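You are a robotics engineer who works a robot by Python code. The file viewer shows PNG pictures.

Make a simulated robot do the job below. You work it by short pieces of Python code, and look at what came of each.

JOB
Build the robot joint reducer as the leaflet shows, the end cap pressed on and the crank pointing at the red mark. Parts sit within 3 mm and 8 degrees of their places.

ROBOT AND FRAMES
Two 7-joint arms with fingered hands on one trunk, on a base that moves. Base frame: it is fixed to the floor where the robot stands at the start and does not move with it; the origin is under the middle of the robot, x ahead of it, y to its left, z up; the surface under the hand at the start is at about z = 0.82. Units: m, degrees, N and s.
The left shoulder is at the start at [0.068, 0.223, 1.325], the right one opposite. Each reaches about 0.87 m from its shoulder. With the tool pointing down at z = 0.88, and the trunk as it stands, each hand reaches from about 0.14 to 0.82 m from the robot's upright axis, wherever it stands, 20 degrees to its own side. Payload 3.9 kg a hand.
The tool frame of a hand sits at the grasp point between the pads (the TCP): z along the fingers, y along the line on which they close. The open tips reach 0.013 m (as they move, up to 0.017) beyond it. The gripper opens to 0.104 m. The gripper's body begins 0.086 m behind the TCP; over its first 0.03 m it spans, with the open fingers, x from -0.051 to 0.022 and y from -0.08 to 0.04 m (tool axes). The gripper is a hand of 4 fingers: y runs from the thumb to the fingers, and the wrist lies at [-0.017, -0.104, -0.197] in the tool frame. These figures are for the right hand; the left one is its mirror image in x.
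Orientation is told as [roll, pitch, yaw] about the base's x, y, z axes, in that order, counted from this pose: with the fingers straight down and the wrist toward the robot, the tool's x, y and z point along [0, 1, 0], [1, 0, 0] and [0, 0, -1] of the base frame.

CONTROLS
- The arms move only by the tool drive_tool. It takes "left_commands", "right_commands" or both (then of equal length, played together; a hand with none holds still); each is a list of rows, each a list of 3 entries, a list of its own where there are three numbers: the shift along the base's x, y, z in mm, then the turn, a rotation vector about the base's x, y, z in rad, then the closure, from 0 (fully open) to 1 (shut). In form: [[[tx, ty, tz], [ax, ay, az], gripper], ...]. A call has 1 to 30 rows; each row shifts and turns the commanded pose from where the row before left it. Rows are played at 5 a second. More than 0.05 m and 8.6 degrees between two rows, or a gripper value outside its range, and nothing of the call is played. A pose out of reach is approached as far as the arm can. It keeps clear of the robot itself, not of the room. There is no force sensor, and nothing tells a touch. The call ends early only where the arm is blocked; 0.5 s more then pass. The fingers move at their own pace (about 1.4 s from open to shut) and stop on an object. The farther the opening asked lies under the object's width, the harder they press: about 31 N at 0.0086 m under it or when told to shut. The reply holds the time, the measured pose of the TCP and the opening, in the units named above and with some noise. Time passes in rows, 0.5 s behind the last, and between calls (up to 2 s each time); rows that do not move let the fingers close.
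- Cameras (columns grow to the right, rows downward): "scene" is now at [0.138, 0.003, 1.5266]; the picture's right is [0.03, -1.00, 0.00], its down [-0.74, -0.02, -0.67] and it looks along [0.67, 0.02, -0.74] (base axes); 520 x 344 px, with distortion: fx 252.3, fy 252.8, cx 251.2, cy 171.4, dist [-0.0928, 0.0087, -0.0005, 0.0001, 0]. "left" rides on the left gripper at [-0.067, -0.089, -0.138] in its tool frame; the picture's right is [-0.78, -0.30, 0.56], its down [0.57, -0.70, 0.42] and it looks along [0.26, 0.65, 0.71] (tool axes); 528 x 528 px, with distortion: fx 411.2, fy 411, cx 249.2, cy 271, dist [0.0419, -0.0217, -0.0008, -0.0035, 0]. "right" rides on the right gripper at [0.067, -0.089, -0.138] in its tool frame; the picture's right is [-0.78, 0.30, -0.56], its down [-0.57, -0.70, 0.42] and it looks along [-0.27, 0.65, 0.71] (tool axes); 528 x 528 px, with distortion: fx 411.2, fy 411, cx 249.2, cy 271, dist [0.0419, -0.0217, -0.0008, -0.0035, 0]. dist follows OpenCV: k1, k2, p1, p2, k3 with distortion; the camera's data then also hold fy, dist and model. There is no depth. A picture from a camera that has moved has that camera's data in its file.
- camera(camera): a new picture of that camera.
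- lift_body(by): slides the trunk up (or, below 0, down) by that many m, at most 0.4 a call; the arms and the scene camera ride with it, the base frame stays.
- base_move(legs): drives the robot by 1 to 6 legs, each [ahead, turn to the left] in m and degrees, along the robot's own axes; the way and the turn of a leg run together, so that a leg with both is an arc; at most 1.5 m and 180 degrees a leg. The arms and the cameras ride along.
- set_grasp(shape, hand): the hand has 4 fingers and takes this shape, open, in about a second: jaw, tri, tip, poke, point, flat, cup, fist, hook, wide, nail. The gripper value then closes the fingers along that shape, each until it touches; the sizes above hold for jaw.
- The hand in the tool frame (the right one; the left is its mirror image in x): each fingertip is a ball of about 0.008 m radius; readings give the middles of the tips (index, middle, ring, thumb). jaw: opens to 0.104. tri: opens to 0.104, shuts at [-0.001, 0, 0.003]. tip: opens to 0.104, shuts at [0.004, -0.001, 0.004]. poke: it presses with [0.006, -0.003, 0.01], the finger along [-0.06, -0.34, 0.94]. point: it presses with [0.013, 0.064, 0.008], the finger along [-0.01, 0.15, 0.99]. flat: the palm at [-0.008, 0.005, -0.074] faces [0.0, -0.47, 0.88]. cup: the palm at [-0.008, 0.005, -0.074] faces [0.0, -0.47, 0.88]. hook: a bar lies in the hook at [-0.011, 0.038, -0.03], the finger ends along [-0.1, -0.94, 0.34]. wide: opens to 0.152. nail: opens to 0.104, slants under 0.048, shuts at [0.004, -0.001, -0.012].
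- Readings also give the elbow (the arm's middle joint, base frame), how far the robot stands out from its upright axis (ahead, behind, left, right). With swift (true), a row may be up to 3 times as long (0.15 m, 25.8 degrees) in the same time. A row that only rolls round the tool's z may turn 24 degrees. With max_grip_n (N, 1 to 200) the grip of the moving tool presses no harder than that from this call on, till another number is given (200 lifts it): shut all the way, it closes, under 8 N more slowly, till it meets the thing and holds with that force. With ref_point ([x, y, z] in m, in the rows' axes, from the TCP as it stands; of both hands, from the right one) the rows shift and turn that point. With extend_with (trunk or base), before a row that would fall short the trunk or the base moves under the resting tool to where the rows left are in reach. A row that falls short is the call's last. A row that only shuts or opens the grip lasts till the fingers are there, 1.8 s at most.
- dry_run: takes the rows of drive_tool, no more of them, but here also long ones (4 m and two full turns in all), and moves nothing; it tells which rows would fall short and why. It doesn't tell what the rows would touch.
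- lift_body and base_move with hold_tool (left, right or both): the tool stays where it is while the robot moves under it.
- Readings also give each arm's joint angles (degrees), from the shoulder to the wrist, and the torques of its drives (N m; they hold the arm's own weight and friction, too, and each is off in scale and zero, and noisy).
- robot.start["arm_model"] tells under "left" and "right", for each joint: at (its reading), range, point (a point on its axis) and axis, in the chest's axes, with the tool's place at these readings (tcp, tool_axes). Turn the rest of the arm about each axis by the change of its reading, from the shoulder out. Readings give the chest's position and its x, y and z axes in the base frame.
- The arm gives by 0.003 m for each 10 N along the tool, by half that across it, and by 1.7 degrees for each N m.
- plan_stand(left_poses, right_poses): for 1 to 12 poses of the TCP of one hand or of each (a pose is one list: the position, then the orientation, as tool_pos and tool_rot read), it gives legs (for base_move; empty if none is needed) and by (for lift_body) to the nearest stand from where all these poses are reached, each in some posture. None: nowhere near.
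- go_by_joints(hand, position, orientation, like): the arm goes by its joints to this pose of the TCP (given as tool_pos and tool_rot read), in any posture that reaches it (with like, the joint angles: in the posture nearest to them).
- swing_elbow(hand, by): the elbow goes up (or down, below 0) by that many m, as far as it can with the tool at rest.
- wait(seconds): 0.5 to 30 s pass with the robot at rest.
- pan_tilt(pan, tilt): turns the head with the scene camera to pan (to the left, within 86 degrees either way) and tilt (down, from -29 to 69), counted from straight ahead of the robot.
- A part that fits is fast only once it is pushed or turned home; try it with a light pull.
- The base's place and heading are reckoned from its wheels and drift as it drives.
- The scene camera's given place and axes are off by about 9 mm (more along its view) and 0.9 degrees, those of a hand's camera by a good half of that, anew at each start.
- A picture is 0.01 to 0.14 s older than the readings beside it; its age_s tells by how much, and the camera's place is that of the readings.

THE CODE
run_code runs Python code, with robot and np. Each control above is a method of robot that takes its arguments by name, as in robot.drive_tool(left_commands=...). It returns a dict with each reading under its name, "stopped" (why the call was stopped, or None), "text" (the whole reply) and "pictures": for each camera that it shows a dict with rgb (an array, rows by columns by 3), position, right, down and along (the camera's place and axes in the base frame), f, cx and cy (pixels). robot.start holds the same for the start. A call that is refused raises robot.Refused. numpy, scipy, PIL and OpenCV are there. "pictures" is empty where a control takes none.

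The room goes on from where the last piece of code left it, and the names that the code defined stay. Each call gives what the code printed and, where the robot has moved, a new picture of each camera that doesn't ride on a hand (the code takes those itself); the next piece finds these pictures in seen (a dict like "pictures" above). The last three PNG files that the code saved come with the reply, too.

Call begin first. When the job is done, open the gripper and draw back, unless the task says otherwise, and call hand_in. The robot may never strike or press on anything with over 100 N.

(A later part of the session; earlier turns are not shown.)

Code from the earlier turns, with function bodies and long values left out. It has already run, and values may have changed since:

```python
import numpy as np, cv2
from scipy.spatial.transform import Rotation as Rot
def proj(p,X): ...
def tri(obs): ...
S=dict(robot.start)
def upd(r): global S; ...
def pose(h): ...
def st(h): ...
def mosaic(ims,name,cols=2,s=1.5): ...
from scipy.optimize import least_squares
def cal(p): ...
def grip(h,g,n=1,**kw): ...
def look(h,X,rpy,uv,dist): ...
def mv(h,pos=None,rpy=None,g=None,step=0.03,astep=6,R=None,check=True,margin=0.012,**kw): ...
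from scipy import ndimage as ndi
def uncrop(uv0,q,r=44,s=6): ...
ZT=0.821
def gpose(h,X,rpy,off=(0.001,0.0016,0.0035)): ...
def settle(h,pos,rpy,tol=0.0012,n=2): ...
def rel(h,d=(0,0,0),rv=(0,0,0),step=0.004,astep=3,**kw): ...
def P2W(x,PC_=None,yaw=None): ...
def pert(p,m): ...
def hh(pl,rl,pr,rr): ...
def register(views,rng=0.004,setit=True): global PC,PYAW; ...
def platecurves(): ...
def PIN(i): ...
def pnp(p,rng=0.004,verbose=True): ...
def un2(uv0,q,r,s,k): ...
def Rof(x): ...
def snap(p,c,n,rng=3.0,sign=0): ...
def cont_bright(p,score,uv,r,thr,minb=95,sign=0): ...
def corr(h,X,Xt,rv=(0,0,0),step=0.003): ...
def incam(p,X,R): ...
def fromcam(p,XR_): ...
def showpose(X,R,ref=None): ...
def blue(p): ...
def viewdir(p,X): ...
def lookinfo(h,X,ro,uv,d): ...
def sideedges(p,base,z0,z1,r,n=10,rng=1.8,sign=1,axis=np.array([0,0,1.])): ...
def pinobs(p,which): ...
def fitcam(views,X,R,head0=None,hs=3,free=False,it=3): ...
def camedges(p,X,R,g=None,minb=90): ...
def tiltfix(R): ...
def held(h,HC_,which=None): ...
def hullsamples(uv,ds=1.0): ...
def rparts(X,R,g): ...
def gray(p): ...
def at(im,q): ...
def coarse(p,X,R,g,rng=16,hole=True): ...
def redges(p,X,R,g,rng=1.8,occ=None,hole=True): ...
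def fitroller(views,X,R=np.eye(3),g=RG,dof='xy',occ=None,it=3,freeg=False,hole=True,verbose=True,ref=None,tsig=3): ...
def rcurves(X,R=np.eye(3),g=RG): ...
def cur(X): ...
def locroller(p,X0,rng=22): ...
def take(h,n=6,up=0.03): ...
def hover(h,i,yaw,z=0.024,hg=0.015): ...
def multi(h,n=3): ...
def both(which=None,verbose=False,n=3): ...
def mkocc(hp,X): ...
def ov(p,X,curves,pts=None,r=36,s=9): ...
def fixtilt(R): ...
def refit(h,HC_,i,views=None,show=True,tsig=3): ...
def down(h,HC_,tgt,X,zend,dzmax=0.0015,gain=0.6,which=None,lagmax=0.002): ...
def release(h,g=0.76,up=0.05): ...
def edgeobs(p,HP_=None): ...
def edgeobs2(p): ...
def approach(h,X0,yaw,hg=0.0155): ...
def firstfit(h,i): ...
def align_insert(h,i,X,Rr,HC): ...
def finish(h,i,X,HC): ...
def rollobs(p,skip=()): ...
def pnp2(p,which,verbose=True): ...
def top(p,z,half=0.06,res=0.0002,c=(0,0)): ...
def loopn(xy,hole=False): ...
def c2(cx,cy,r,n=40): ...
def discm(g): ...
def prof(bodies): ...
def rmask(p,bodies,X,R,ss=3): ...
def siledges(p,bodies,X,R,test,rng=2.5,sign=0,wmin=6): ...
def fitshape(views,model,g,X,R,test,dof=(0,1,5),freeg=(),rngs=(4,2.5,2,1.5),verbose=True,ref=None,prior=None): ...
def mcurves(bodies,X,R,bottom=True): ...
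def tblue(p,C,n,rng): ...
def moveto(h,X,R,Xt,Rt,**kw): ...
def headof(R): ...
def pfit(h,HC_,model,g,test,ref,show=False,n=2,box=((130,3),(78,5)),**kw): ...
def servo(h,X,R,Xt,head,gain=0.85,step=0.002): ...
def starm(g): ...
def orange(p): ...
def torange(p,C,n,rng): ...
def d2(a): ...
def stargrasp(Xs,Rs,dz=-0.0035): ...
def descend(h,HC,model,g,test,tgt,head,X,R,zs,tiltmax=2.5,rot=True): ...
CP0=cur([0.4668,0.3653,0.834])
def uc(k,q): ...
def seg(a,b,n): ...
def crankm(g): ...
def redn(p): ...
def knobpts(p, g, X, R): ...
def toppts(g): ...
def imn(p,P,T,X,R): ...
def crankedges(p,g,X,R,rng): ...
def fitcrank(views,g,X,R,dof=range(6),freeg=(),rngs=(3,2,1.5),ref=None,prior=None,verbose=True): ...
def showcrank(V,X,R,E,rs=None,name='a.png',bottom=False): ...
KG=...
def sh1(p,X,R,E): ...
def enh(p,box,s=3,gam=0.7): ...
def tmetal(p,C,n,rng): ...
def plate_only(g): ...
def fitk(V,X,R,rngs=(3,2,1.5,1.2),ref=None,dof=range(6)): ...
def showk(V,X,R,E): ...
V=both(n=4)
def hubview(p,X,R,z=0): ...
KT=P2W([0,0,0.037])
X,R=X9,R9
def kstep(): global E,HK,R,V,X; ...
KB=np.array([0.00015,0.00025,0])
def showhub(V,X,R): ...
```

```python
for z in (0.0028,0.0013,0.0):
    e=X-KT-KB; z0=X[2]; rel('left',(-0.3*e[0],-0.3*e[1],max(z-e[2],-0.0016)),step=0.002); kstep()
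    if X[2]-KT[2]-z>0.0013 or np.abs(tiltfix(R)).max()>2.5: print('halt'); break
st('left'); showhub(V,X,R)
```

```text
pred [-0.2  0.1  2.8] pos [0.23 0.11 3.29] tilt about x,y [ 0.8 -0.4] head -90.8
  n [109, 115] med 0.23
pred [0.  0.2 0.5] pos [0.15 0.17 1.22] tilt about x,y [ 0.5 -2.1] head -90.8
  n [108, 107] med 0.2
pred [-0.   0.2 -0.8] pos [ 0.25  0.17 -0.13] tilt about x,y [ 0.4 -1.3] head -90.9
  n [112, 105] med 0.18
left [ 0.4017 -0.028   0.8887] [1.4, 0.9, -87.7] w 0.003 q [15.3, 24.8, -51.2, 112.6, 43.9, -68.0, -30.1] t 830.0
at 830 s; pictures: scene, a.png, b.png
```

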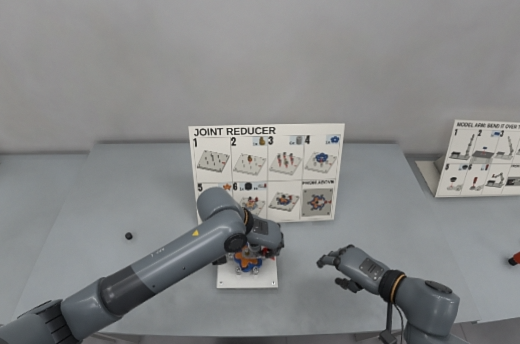

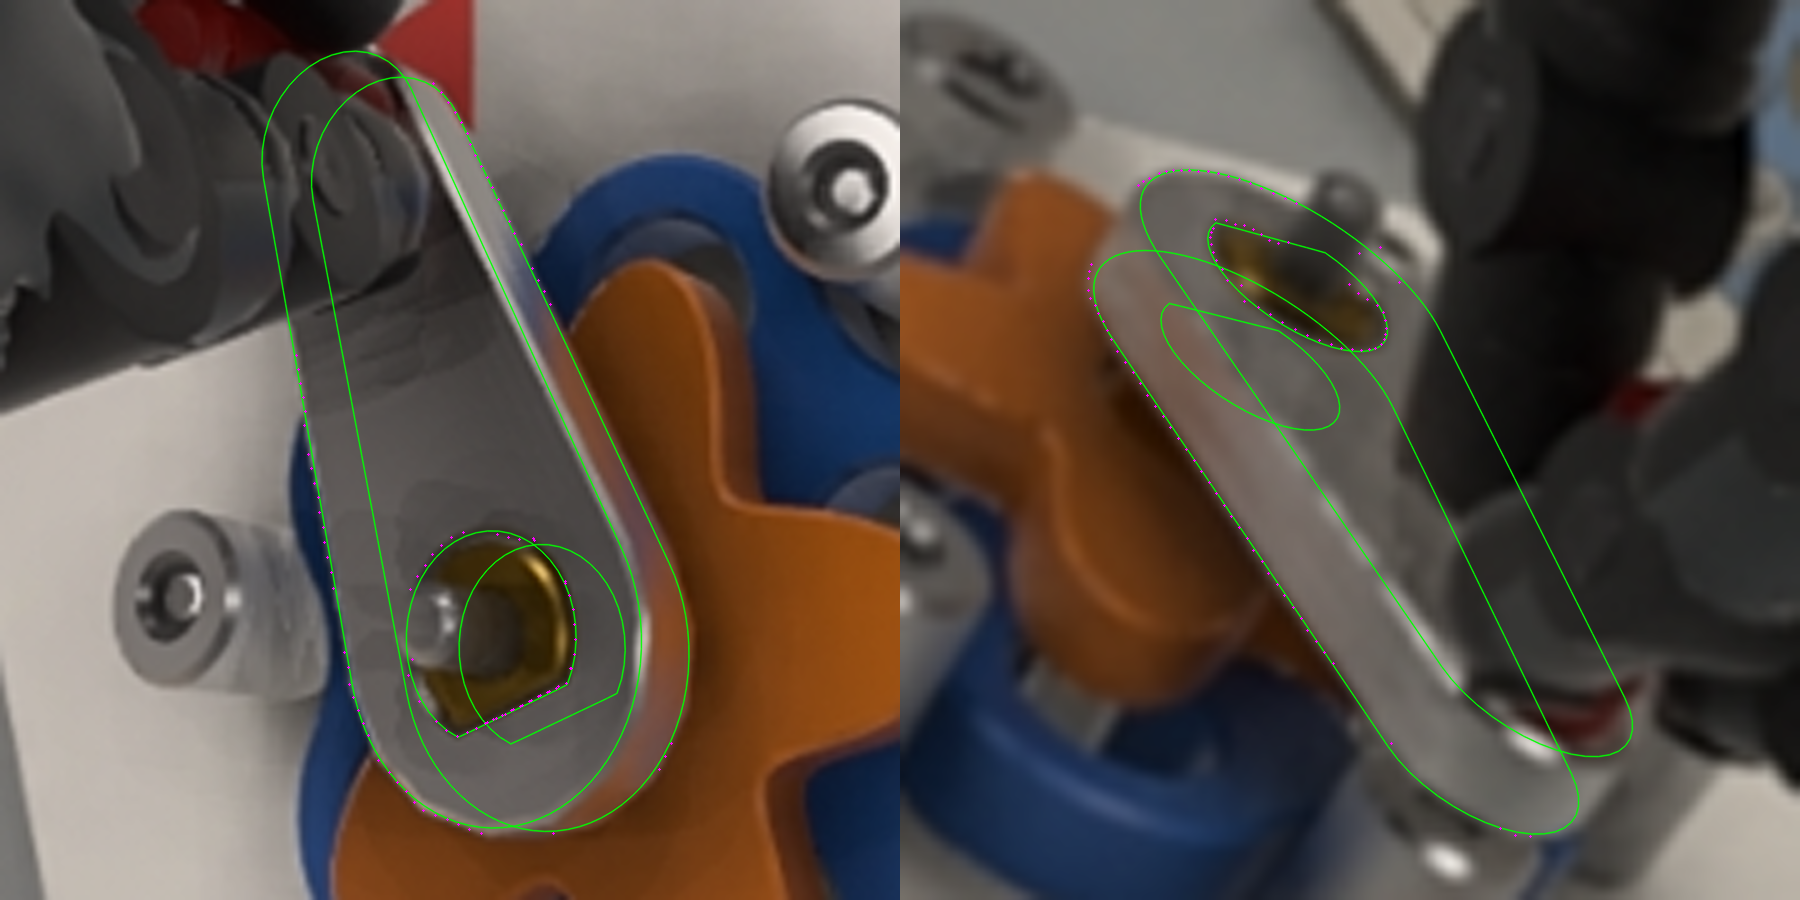

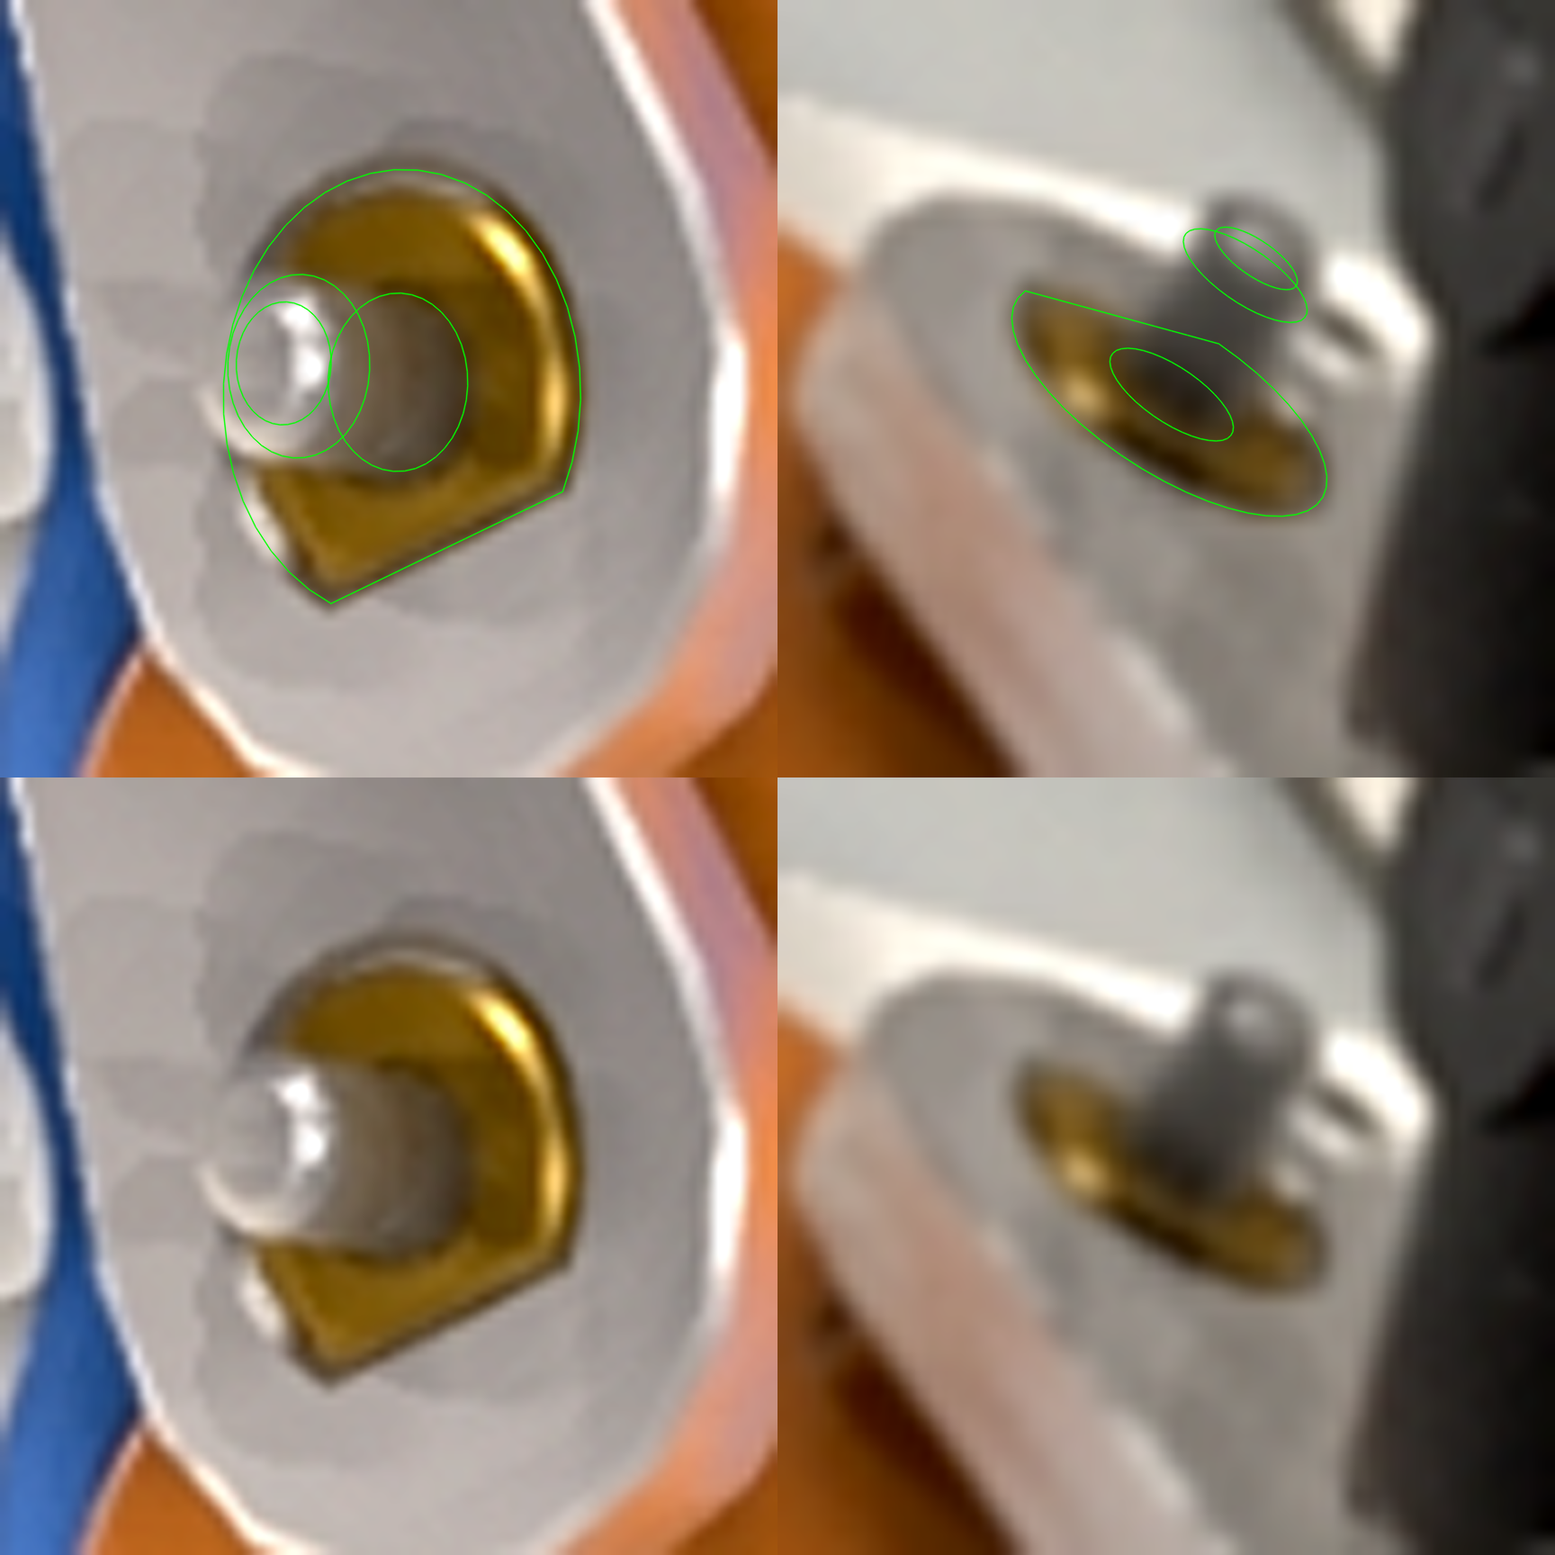

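```python
corr('left',X,X+[0,0,-0.0006],(0,0,-88.4-headof(R)),step=0.001); kstep()
grip('left',0.80,2); st('left'); print(S['left_fingertips'])
V=both(n=4); X,R,E=fitk(V,X,R,rngs=(4,3,2,1.5,1.2)); showk(V,X,R,E)
```

```text
pred [ 0.1  0.3 -1.8] pos [0.26 0.1  0.85] tilt about x,y [2.7 2.4] head -91.1
  n [91, 82] med 0.18
left [ 0.4031 -0.0275  0.8888] [1.4, 0.8, -85.5] w 0.0213 q [14.6, 24.5, -51.1, 112.7, 42.1, -67.5, -28.1] t 833.0
[[-0.008, 0.0176, 0.004], [0.0105, 0.0185, 0.0044], [0.0302, -0.0066, -0.055], [-0.0007, -0.0192, 0.0031]]
pos [ 0.07 -0.41  1.06] tilt about x,y [4.1 2.5] head -90.2
  n [127, 98] med 0.18
at 834 s; pictures: scene, a.png
```

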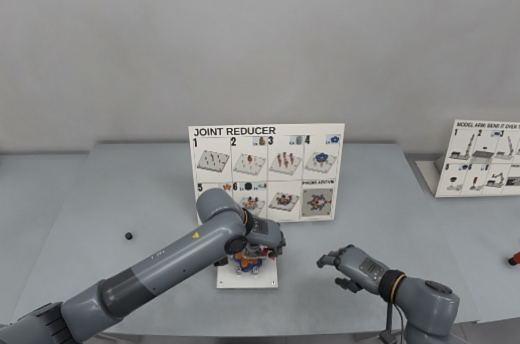

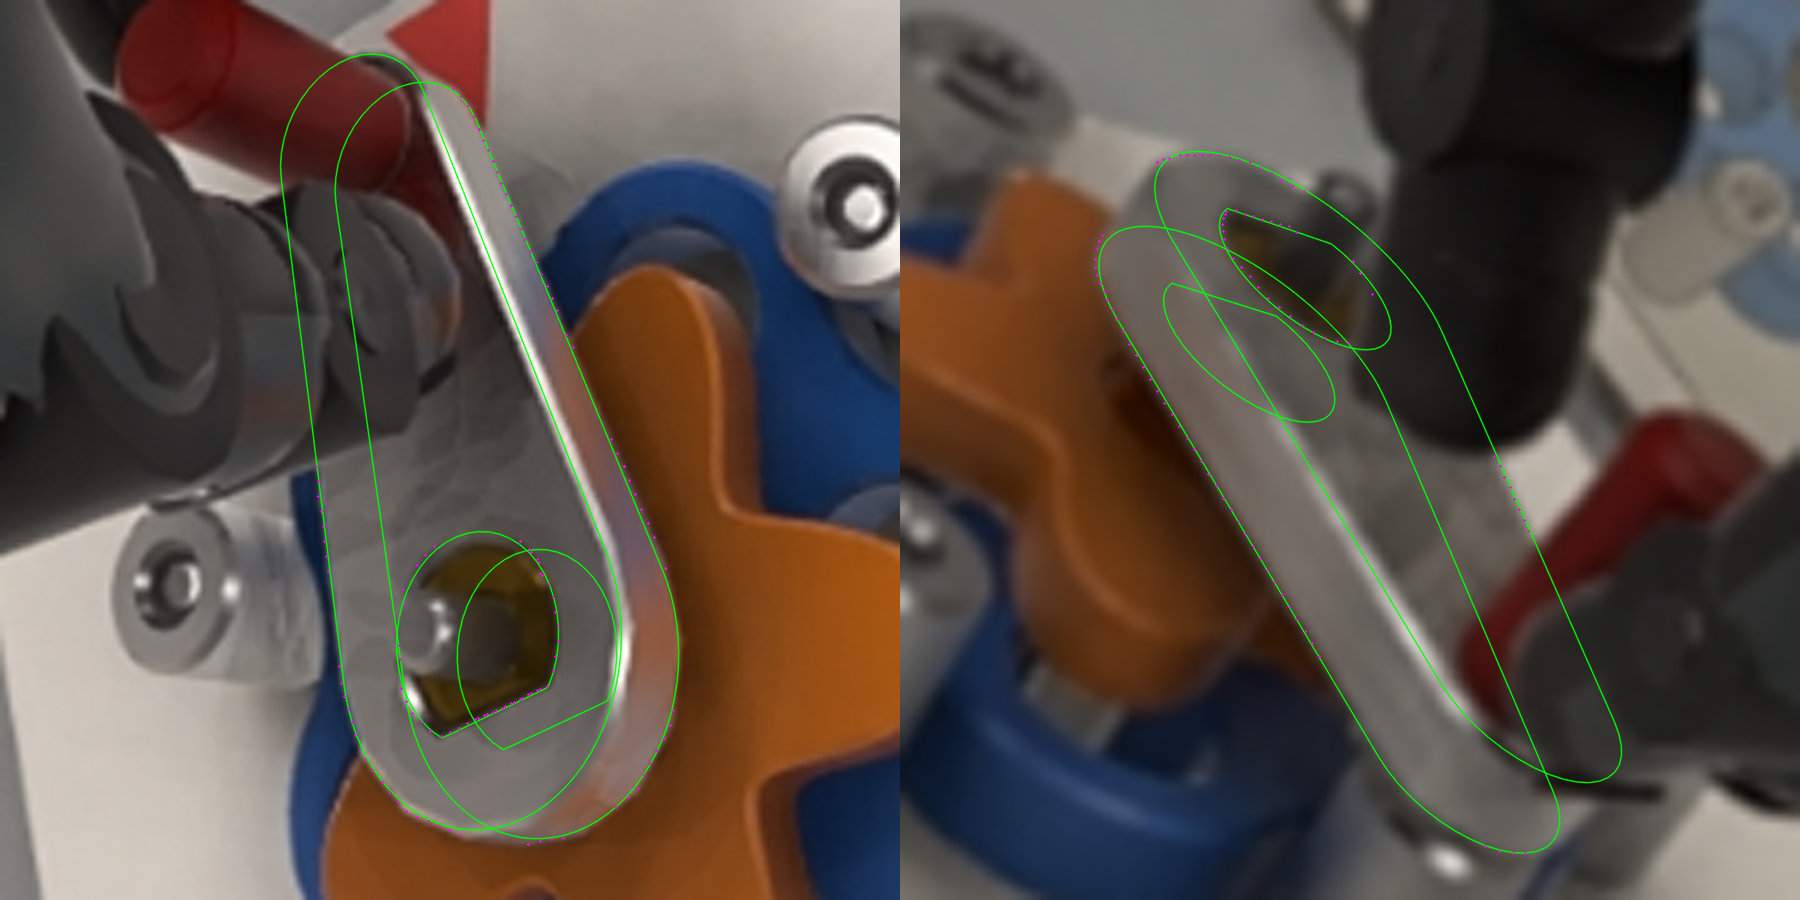

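```python
rel('left',(0,0,0.024),step=0.004); rel('left',(0,0,0.03),step=0.01)
to=look('left',KT+[0,-0.018,0.003],[0,0,-60],(360,310),0.23); mv('left',to+[0,0,0.01],[0,0,-60]); st('left')
V=both(n=4,verbose=True); X,R,E=fitk(V,X,R,rngs=(3,2,1.5,1.2))
X_,R_,E_,_=fitcrank(V,KG,X,R,ref=KT)
showk(V,X,R,E); showcrank(V,X_,R_,E_,rs=[(90,5),(50,9)],name='b.png',bottom=True)
```

```text
left [0.437  0.0341 0.9454] [-0.1, 0.1, -59.8] w 0.0217 q [7.4, 27.1, -40.6, 123.6, 31.4, -72.2, -7.4] t 837.5
left ['SFL', 'SFR', 'SNR'] [] [] [0, 0, 0, 1, 1, 3, 3, 3] [(5, [-0.8, -0.7])]
right ['SFR', 'T'] [] [] [0, 0, 1] [(3, [-0.1, 0.0])]
pos [ 0.06 -0.35  1.05] tilt about x,y [4.1 2.2] head -90.0
  n [133, 123] med 0.17
pos [ 0.18 -0.55  1.09] tilt about x,y [4.6 2.1] head -90.0
  n [(35, 157), (65, 98)] med 0.29
at 838 s; pictures: scene, a.png, b.png
```

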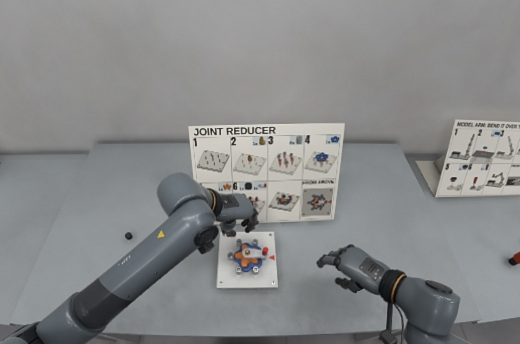

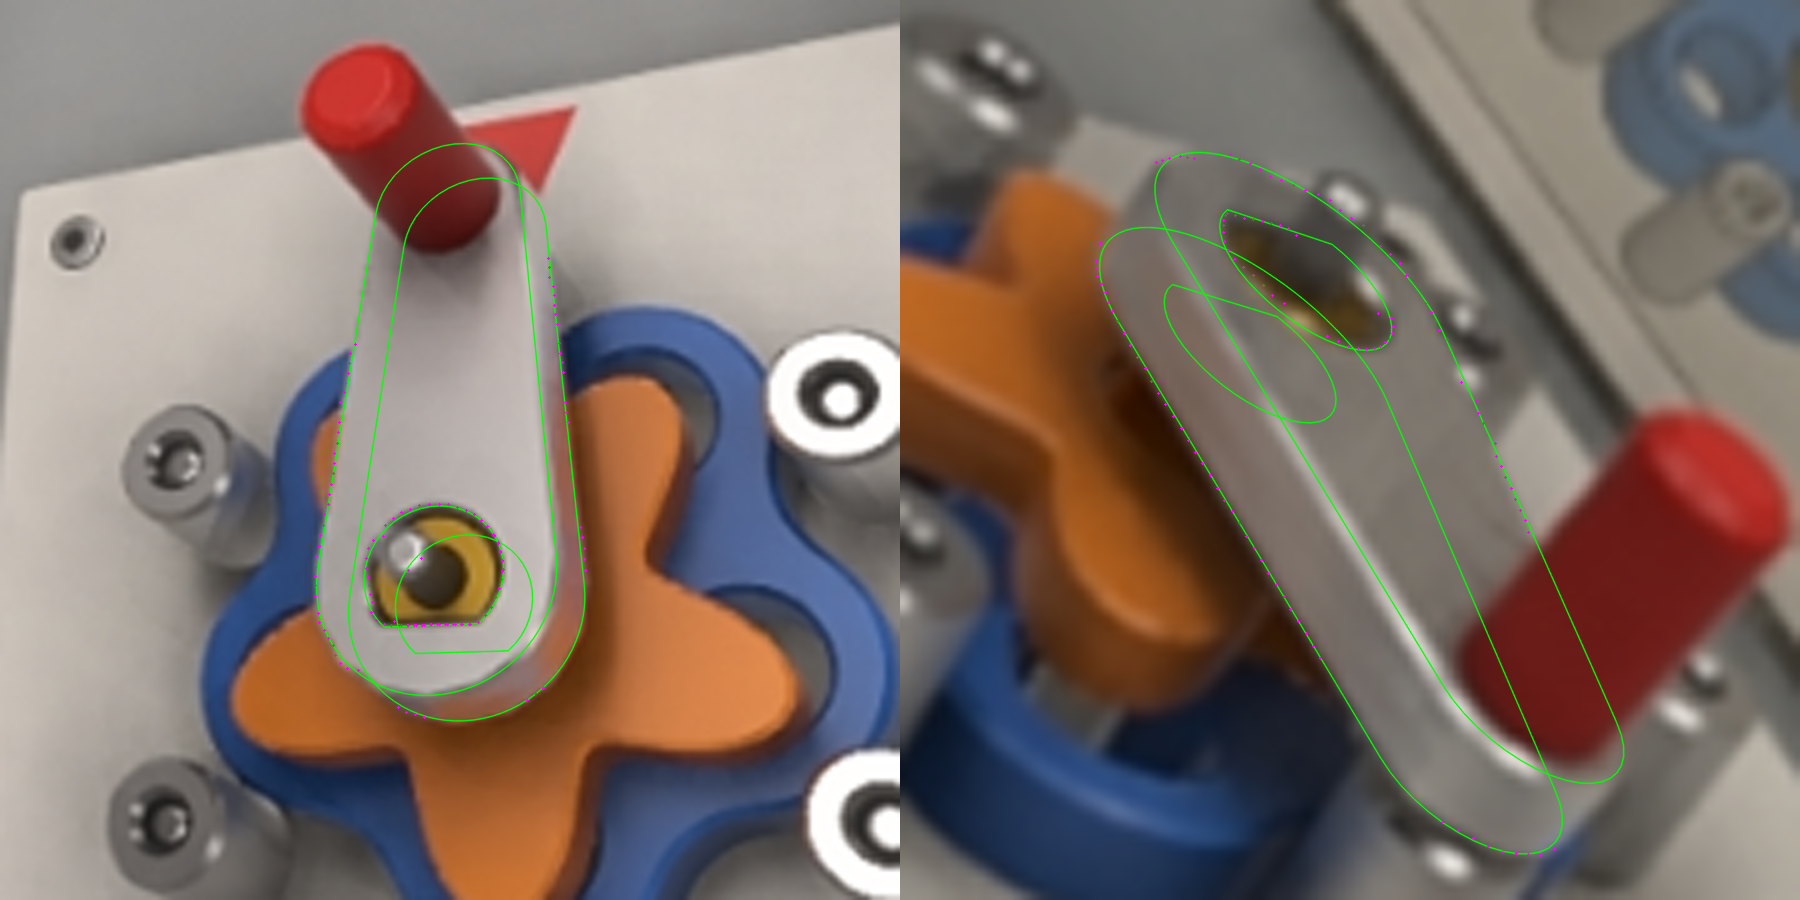

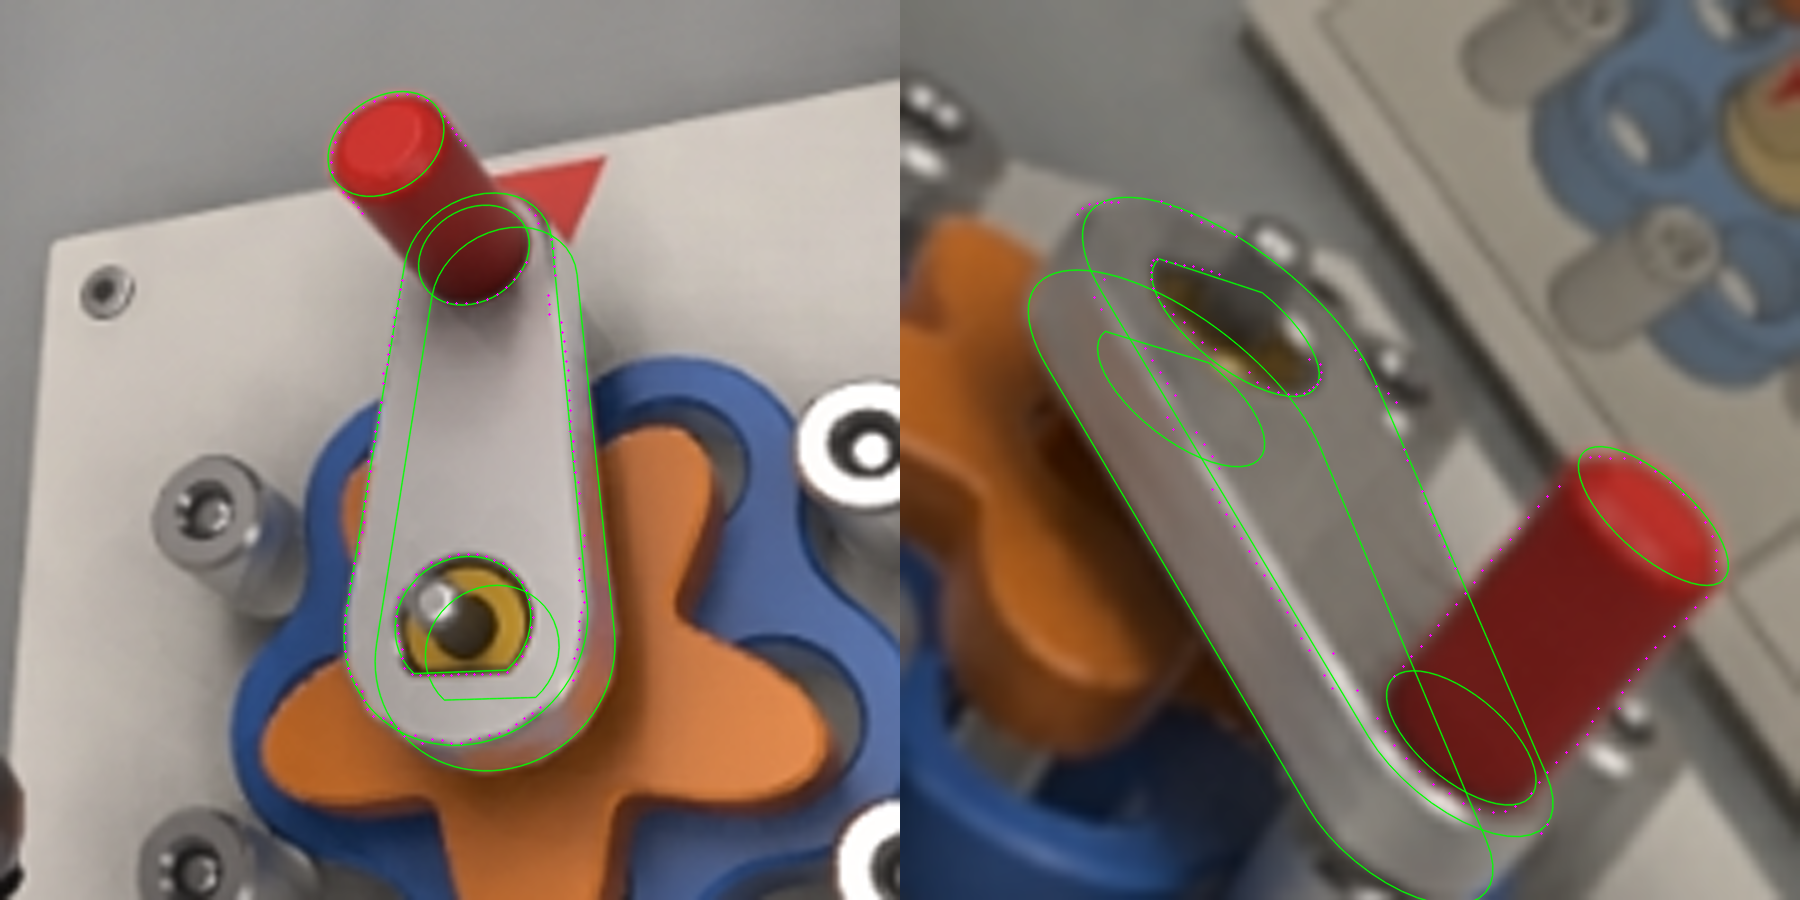

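```python
XK0,RK0=X_,R_
mv('left',[0.42,0.20,0.97],[0,0,-35]); PV=[]
mv('left',[0.44,0.38,0.95],[0,0,-35])
Cc=CP0-[0,0,0.005]
for ro,uv,d in (([0,0,-40],(360,310),0.22),([0,0,25],(360,310),0.22),([0,-18,-5],(370,230),0.245)):
    to,k,zm=lookinfo('left',Cc,ro,uv,d)
    if zm<0.842: to=to+[0,0,0.842-zm]
    mv('left',to,ro); st('left')
    upd(robot.wait(seconds=0.5)); PV.append(cal(multi('left',4)))
mosaic(PV,'a.png',cols=3,s=1)
mosaic([ov(p,Cc,[],r=36,s=9) for p in PV],'b.png',cols=3,s=1)
```

```text
[0, 0, -40] (360, 310) [0.485 0.415 0.88 ] view (np.float64(-28.0), np.float64(62.0), np.float64(0.214)) zmin 0.864 hh 0.5 [0.316 0.18 ]
left [0.4847 0.4108 0.8803] [-0.4, 0.3, -40.2] w 0.0217 q [-6.6, 45.2, -0.5, 100.3, 68.3, -61.5, -41.0] t 842.8
[0, 0, 25] (360, 310) [0.434 0.409 0.88 ] view (np.float64(37.0), np.float64(62.0), np.float64(0.214)) zmin 0.864 hh 0.415 [0.378 0.232]
left [0.4345 0.4114 0.8808] [0.1, -0.3, 25.0] w 0.0217 q [-20.5, 13.9, 1.6, 116.0, -0.9, -61.9, 26.2] t 845.8
[0, -18, -5] (370, 230) [0.403 0.452 0.865] view (np.float64(-7.0), np.float64(36.0), np.float64(0.239)) zmin 0.836 hh 0.508 [0.422 0.268]
left [0.4019 0.451  0.8725] [0.0, -18.0, -4.8] w 0.0217 q [-37.9, 43.1, 1.5, 114.1, 43.8, -17.8, -4.7] t 848.0
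at 849 s; pictures: scene, a.png, b.png
```

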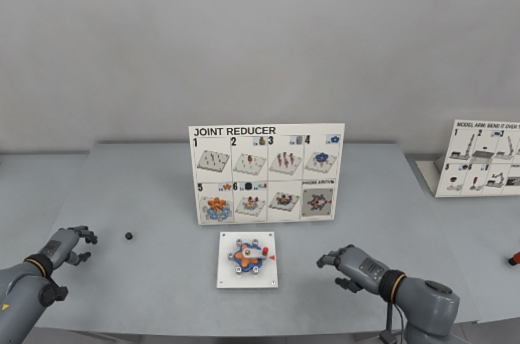

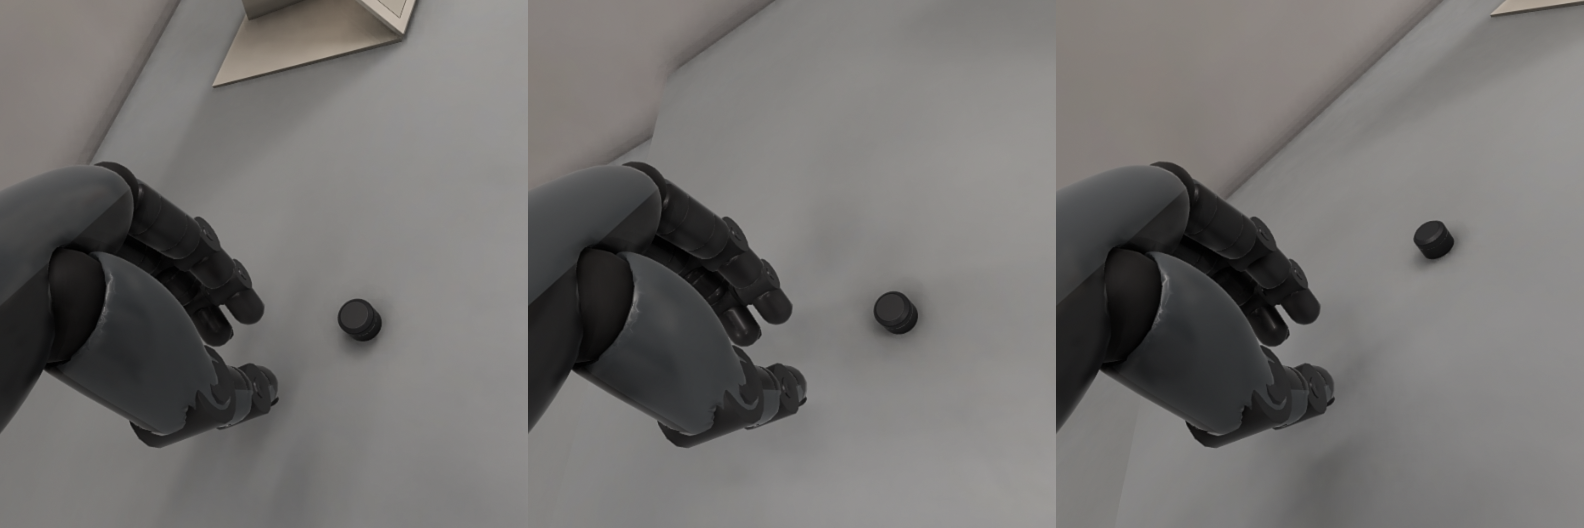

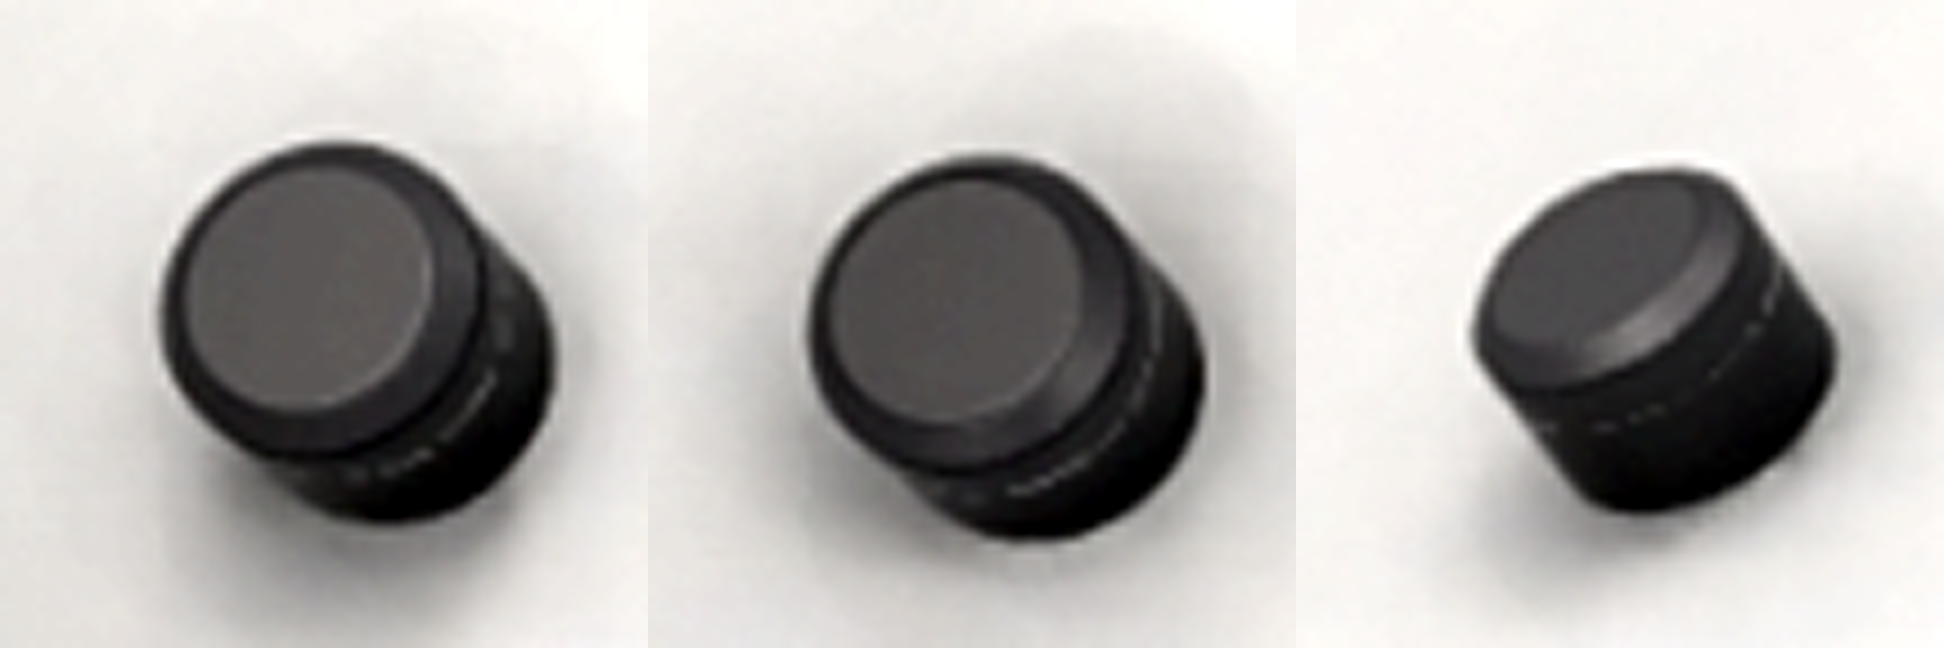

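```python
def caprings(g,n=72):
    r,H,c,cz=g; return [np.c_[c2(0,0,rr,n),np.full(n,z)] for rr,z in((r-0.0002,0),(r,0.0004),(r,H-cz),(r-c,H))]
def capedges(p,g,X,R,rng,topring=False):
    P=np.concatenate(caprings(g)); uv=proj(p,P@R.T+X); hull=cv2.convexHull(uv.astype('f4'),returnPoints=False).ravel()
    I=[];J=[];Tt=[]
    for a,b in zip(hull,np.roll(hull,-1)):
        L=np.linalg.norm(uv[a]-uv[b]); m=max(1,int(L/1.3))
        for t in (np.arange(m)+0.5)/m: I.append(a);J.append(b);Tt.append(t)
    I,J,Tt=np.array(I),np.array(J),np.array(Tt); C=uv[I]*(1-Tt[:,None])+uv[J]*Tt[:,None]; d=uv[J]-uv[I]; d/=np.linalg.norm(d,axis=1,keepdims=True)+1e-9; n=np.c_[d[:,1],-d[:,0]]
    n*=np.sign(((C-uv.mean(0))*n).sum(1))[:,None]
    G=ndi.gaussian_filter(p['rgb'].astype(float).max(2),0.5); dd=rng+1; gi=at(G,C-dd*n); go=at(G,C+dd*n)
    k=(gi<CAPT[0])&(go>CAPT[1])&(go>gi+25)&(at(G,C+(dd+2)*n)>CAPT[1])
    if not k.any(): return I[k],J[k],Tt[k],C[k],n[k]
    c,w=snap(p,C[k],n[k],rng,sign=1); kk=w>5
    return I[k][kk],J[k][kk],Tt[k][kk],c[kk],n[k][kk]
CAPT=[62,66]
def fitcap(views,g,X,R,dof=(0,1,2),freeg=(),rngs=(3,2,1.5),ref=None,tsig=0.01,verbose=True):
    g=np.array(g,float); x=np.r_[X,0,0,0,g]; idx=list(dof)+[6+k for k in freeg]; x0=x.copy(); sig=np.array([tsig if i in(3,4) else 0.01 for i in idx])
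    def un(x): return x[:3],Rot.from_rotvec(x[3:6]*30).as_matrix()@R,x[6:]
    for rng in rngs:
        X_,R_2,g_=un(x); E=[capedges(p,g_,X_,R_2,rng) for p in views]
        def f(y):
            z=x.copy(); z[idx]=y; X_,R_2,g_=un(z); P=np.concatenate(caprings(g_))
            return np.concatenate([((proj(p,(P[I]*(1-T[:,None])+P[J]*T[:,None])@R_2.T+X_)-c)*n).sum(1) for p,(I,J,T,c,n) in zip(views,E) if len(I)]+[(y-x0[idx])/sig*0.3])
        s=least_squares(f,x[idx],loss='cauchy' if rng<3 else 'soft_l1',f_scale=0.4,x_scale=0.001); x[idx]=s.x
    X_,R_2,g_=un(x)
    if verbose: showpose(X_,R_2,np.zeros(3) if ref is None else ref); print('  n',[len(e[0]) for e in E],'med',np.median(np.abs(s.fun)).round(2),(g_*1000).round(2) if freeg else '')
    return X_,R_2,[e[3] for e in E],g_
def capcurves(g,X,R): return [r@R.T+X for r in caprings(g)[1:]]
PG=[0.009,0.0135,0.002,0.002]
t_=tri([(p,uncrop(proj(p,Cc)[0],np.array(q,float),r=36,s=9)) for p,q in zip(PV,[(308,288),(953-648,300),(1597-1296,262)])]); print(t_)
Xp,Rp,E,PG=fitcap(PV,PG,t_[0]-[0,0,0.0135],np.eye(3),freeg=(0,1),rngs=(4,3,2,1.5),ref=np.array([0,0,ZT]))
for p in PV: fitcap([p],PG,Xp,Rp,dof=(0,1),freeg=(0,1),ref=Xp)
mosaic([ov(p,Cc,capcurves(PG,Xp,Rp),pts=e,r=36,s=9) for p,e in zip(PV,E)],'b.png',cols=3,s=1)
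```

```text
(array([0.4630101 , 0.37141734, 0.83445569]), [0.4, 0.0, 0.4])
pos [462.87 371.23  -0.27] tilt about x,y [-0.  0.] head 0.0
  n [77, 90, 103] med 0.19 [ 9.38 14.49  2.    2.  ]
pos [-0.16  0.69  0.  ] tilt about x,y [-0.  0.] head 0.0
  n [85] med 0.05 [ 9.39 14.63  2.    2.  ]
pos [-0.09 -0.1   0.  ] tilt about x,y [-0.  0.] head 0.0
  n [90] med 0.05 [ 9.4  14.47  2.    2.  ]
pos [ 0.16 -0.03  0.  ] tilt about x,y [-0.  0.] head 0.0
  n [103] med 0.05 [ 9.36 14.52  2.    2.  ]
at 849 s; pictures: b.png
```

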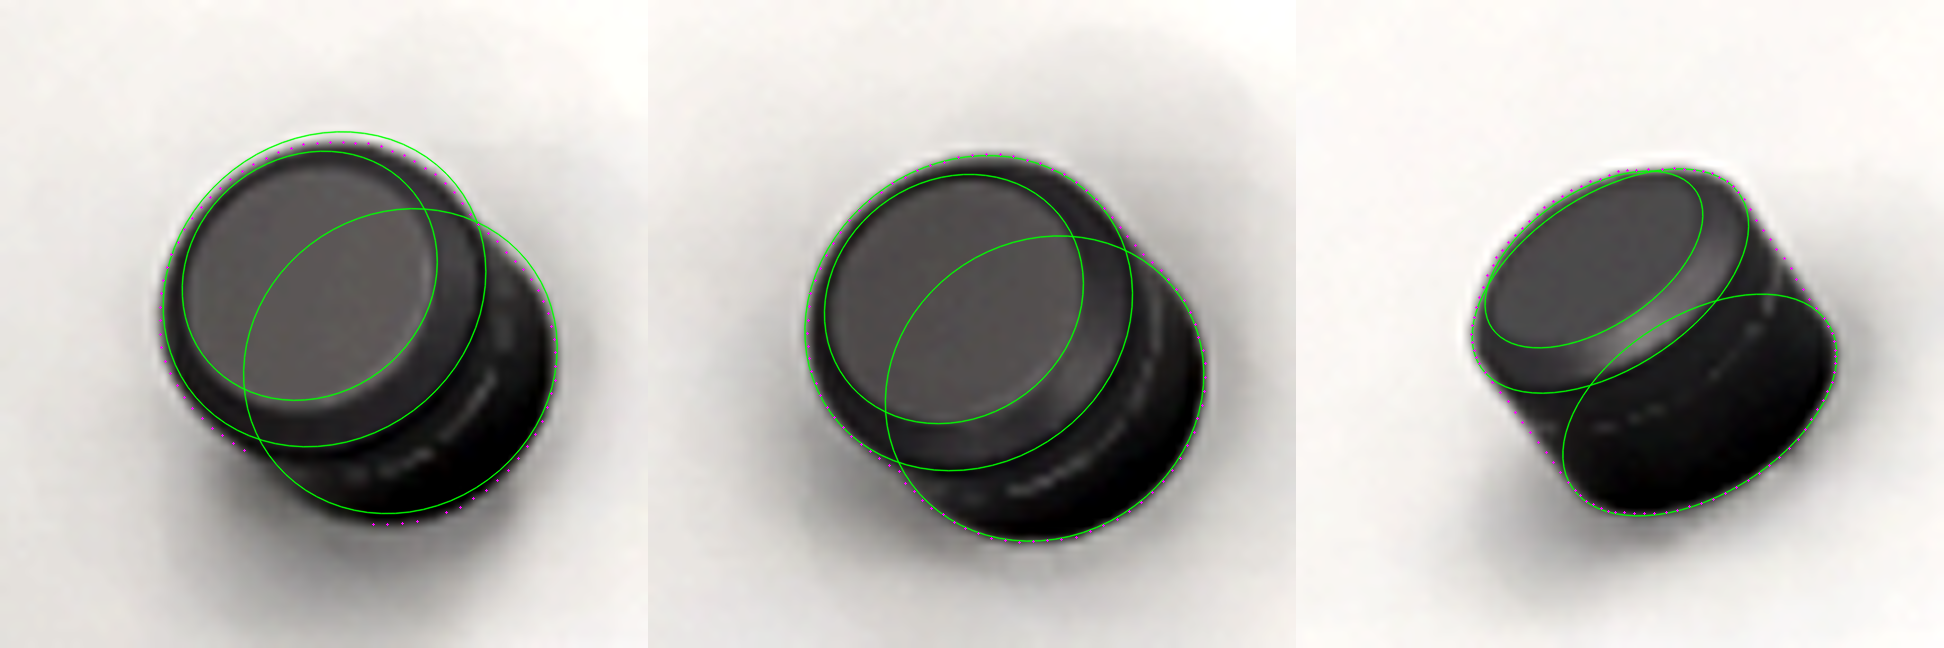

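```python
cg=[0,0,-25]
mv('left',[0.43,0.41,0.90],[0,0,-15])
grip('left',0.66,1,max_grip_n=5)
gp=gpose('left',Xp+[0,0,0.0098],cg); print(gp)
mv('left',gp+[0,0,0.035],cg); mv('left',gp+[0,0,0.018],cg,step=0.008); settle('left',gp+[0,0,0.018],cg); st('left'); print(S['left_fingertips'])
p=cal(multi('left',3))
X1,R1,E,_=fitcap([p],PG,Xp,Rp,dof=(0,1),rngs=(5,4,3,2,1.5),ref=Xp)
mosaic([ov(p,X1+[0,0,0.007],capcurves(PG,X1,R1),pts=E[0],r=65,s=6),cv2.resize(p['rgb'],(780,780))],'a.png',s=1)
```

```text
[0.46100122 0.37100225 0.83403172]
left [0.4618 0.3714 0.8517] [0.0, 0.0, -25.1] w 0.0357 q [-13.9, 52.6, -14.6, 109.1, 50.1, -41.4, -8.3] t 854.0
[[-0.0089, 0.0263, 0.0042], [0.0118, 0.0248, 0.0039], [0.0299, -0.0065, -0.0536], [0.0004, -0.0267, 0.0031]]
pos [-0.53  0.74  0.  ] tilt about x,y [-0.  0.] head 0.0
  n [52] med 0.07
at 854 s; pictures: scene, a.png
```

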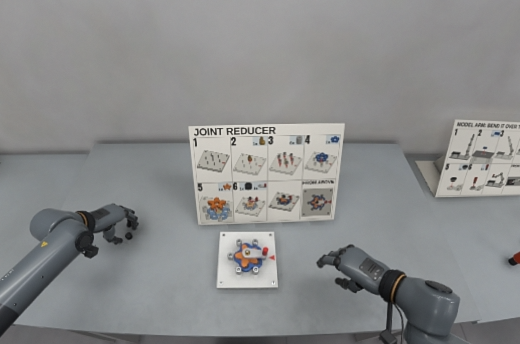

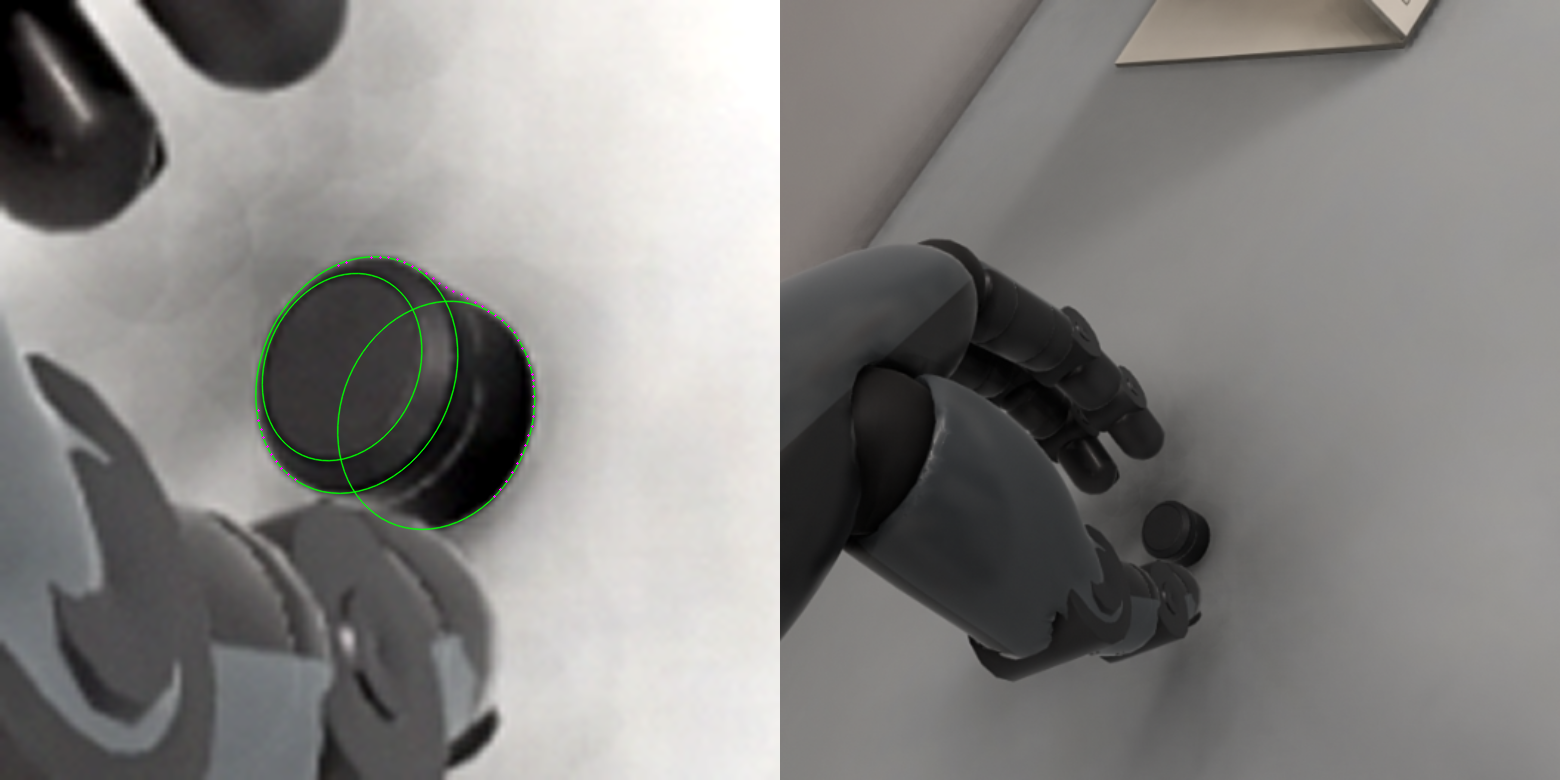

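```python
gp=gpose('left',X1+[0,0,0.0103],cg,off=(0.0012,0.0012,0.0035))
mv('left',gp,cg,step=0.005); upd(robot.wait(seconds=0.5)); st('left')
for it in range(3):
    p=cal(multi('left',3)); X2,R2,E,_=fitcap([p],PG,X1,R1,dof=(0,1),rngs=(4,3,2,1.5),ref=Xp)
    p0,Rh=pose('left'); kk=Rh.T@(X2+[0,0,0.0103]-p0); print('cap in tool',kk.round(4))
    e=kk-[0.0012,0.0012,0.0035]
    if np.abs(e).max()<0.0011: break
    rel('left',Rh@e*0.7,step=0.002); upd(robot.wait(seconds=0.5))
grip('left',1.0,max_grip_n=5); grip('left',1.0,3); print(S['left_gripper_width'],S['left_fingertips'])
a=cal(multi('left',3))
rel('left',(0,0,0.015),step=0.004); upd(robot.wait(seconds=0.5)); print(S['left_gripper_width'],S['left_fingertips'])
b=cal(multi('left',3))
mosaic([enh(q,(200,270,320,400),s=5) for q in (p,a,b)],'a.png',cols=3,s=1)
```

```text
left [0.4595 0.3716 0.8351] [0.0, 0.0, -25.1] w 0.0357 q [-13.6, 51.4, -16.0, 106.8, 49.6, -39.8, -9.4] t 855.6
pos [0.25 0.38 0.  ] tilt about x,y [-0.  0.] head 0.0
  n [31] med 0.05 
cap in tool [0.0015 0.0033 0.0041]
pos [-0.56  0.4   0.  ] tilt about x,y [-0.  0.] head 0.0
  n [24] med 0.05 
cap in tool [ 0.0016 -0.0002  0.003 ]
pos [-0.38 -0.14  0.  ] tilt about x,y [-0.  0.] head 0.0
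  n [34] med 0.05 
cap in tool [0.0005 0.0025 0.0046]
0.011 [[-0.0089, 0.011, 0.004], [0.011, 0.0124, 0.0038], [0.0306, -0.0057, -0.0607], [0.0005, -0.0167, 0.0028]]
0.0104 [[-0.0089, 0.011, 0.004], [0.011, 0.0124, 0.0038], [0.0296, -0.0051, -0.062], [0.0011, -0.0153, 0.0027]]
at 863 s; pictures: scene, a.png
```

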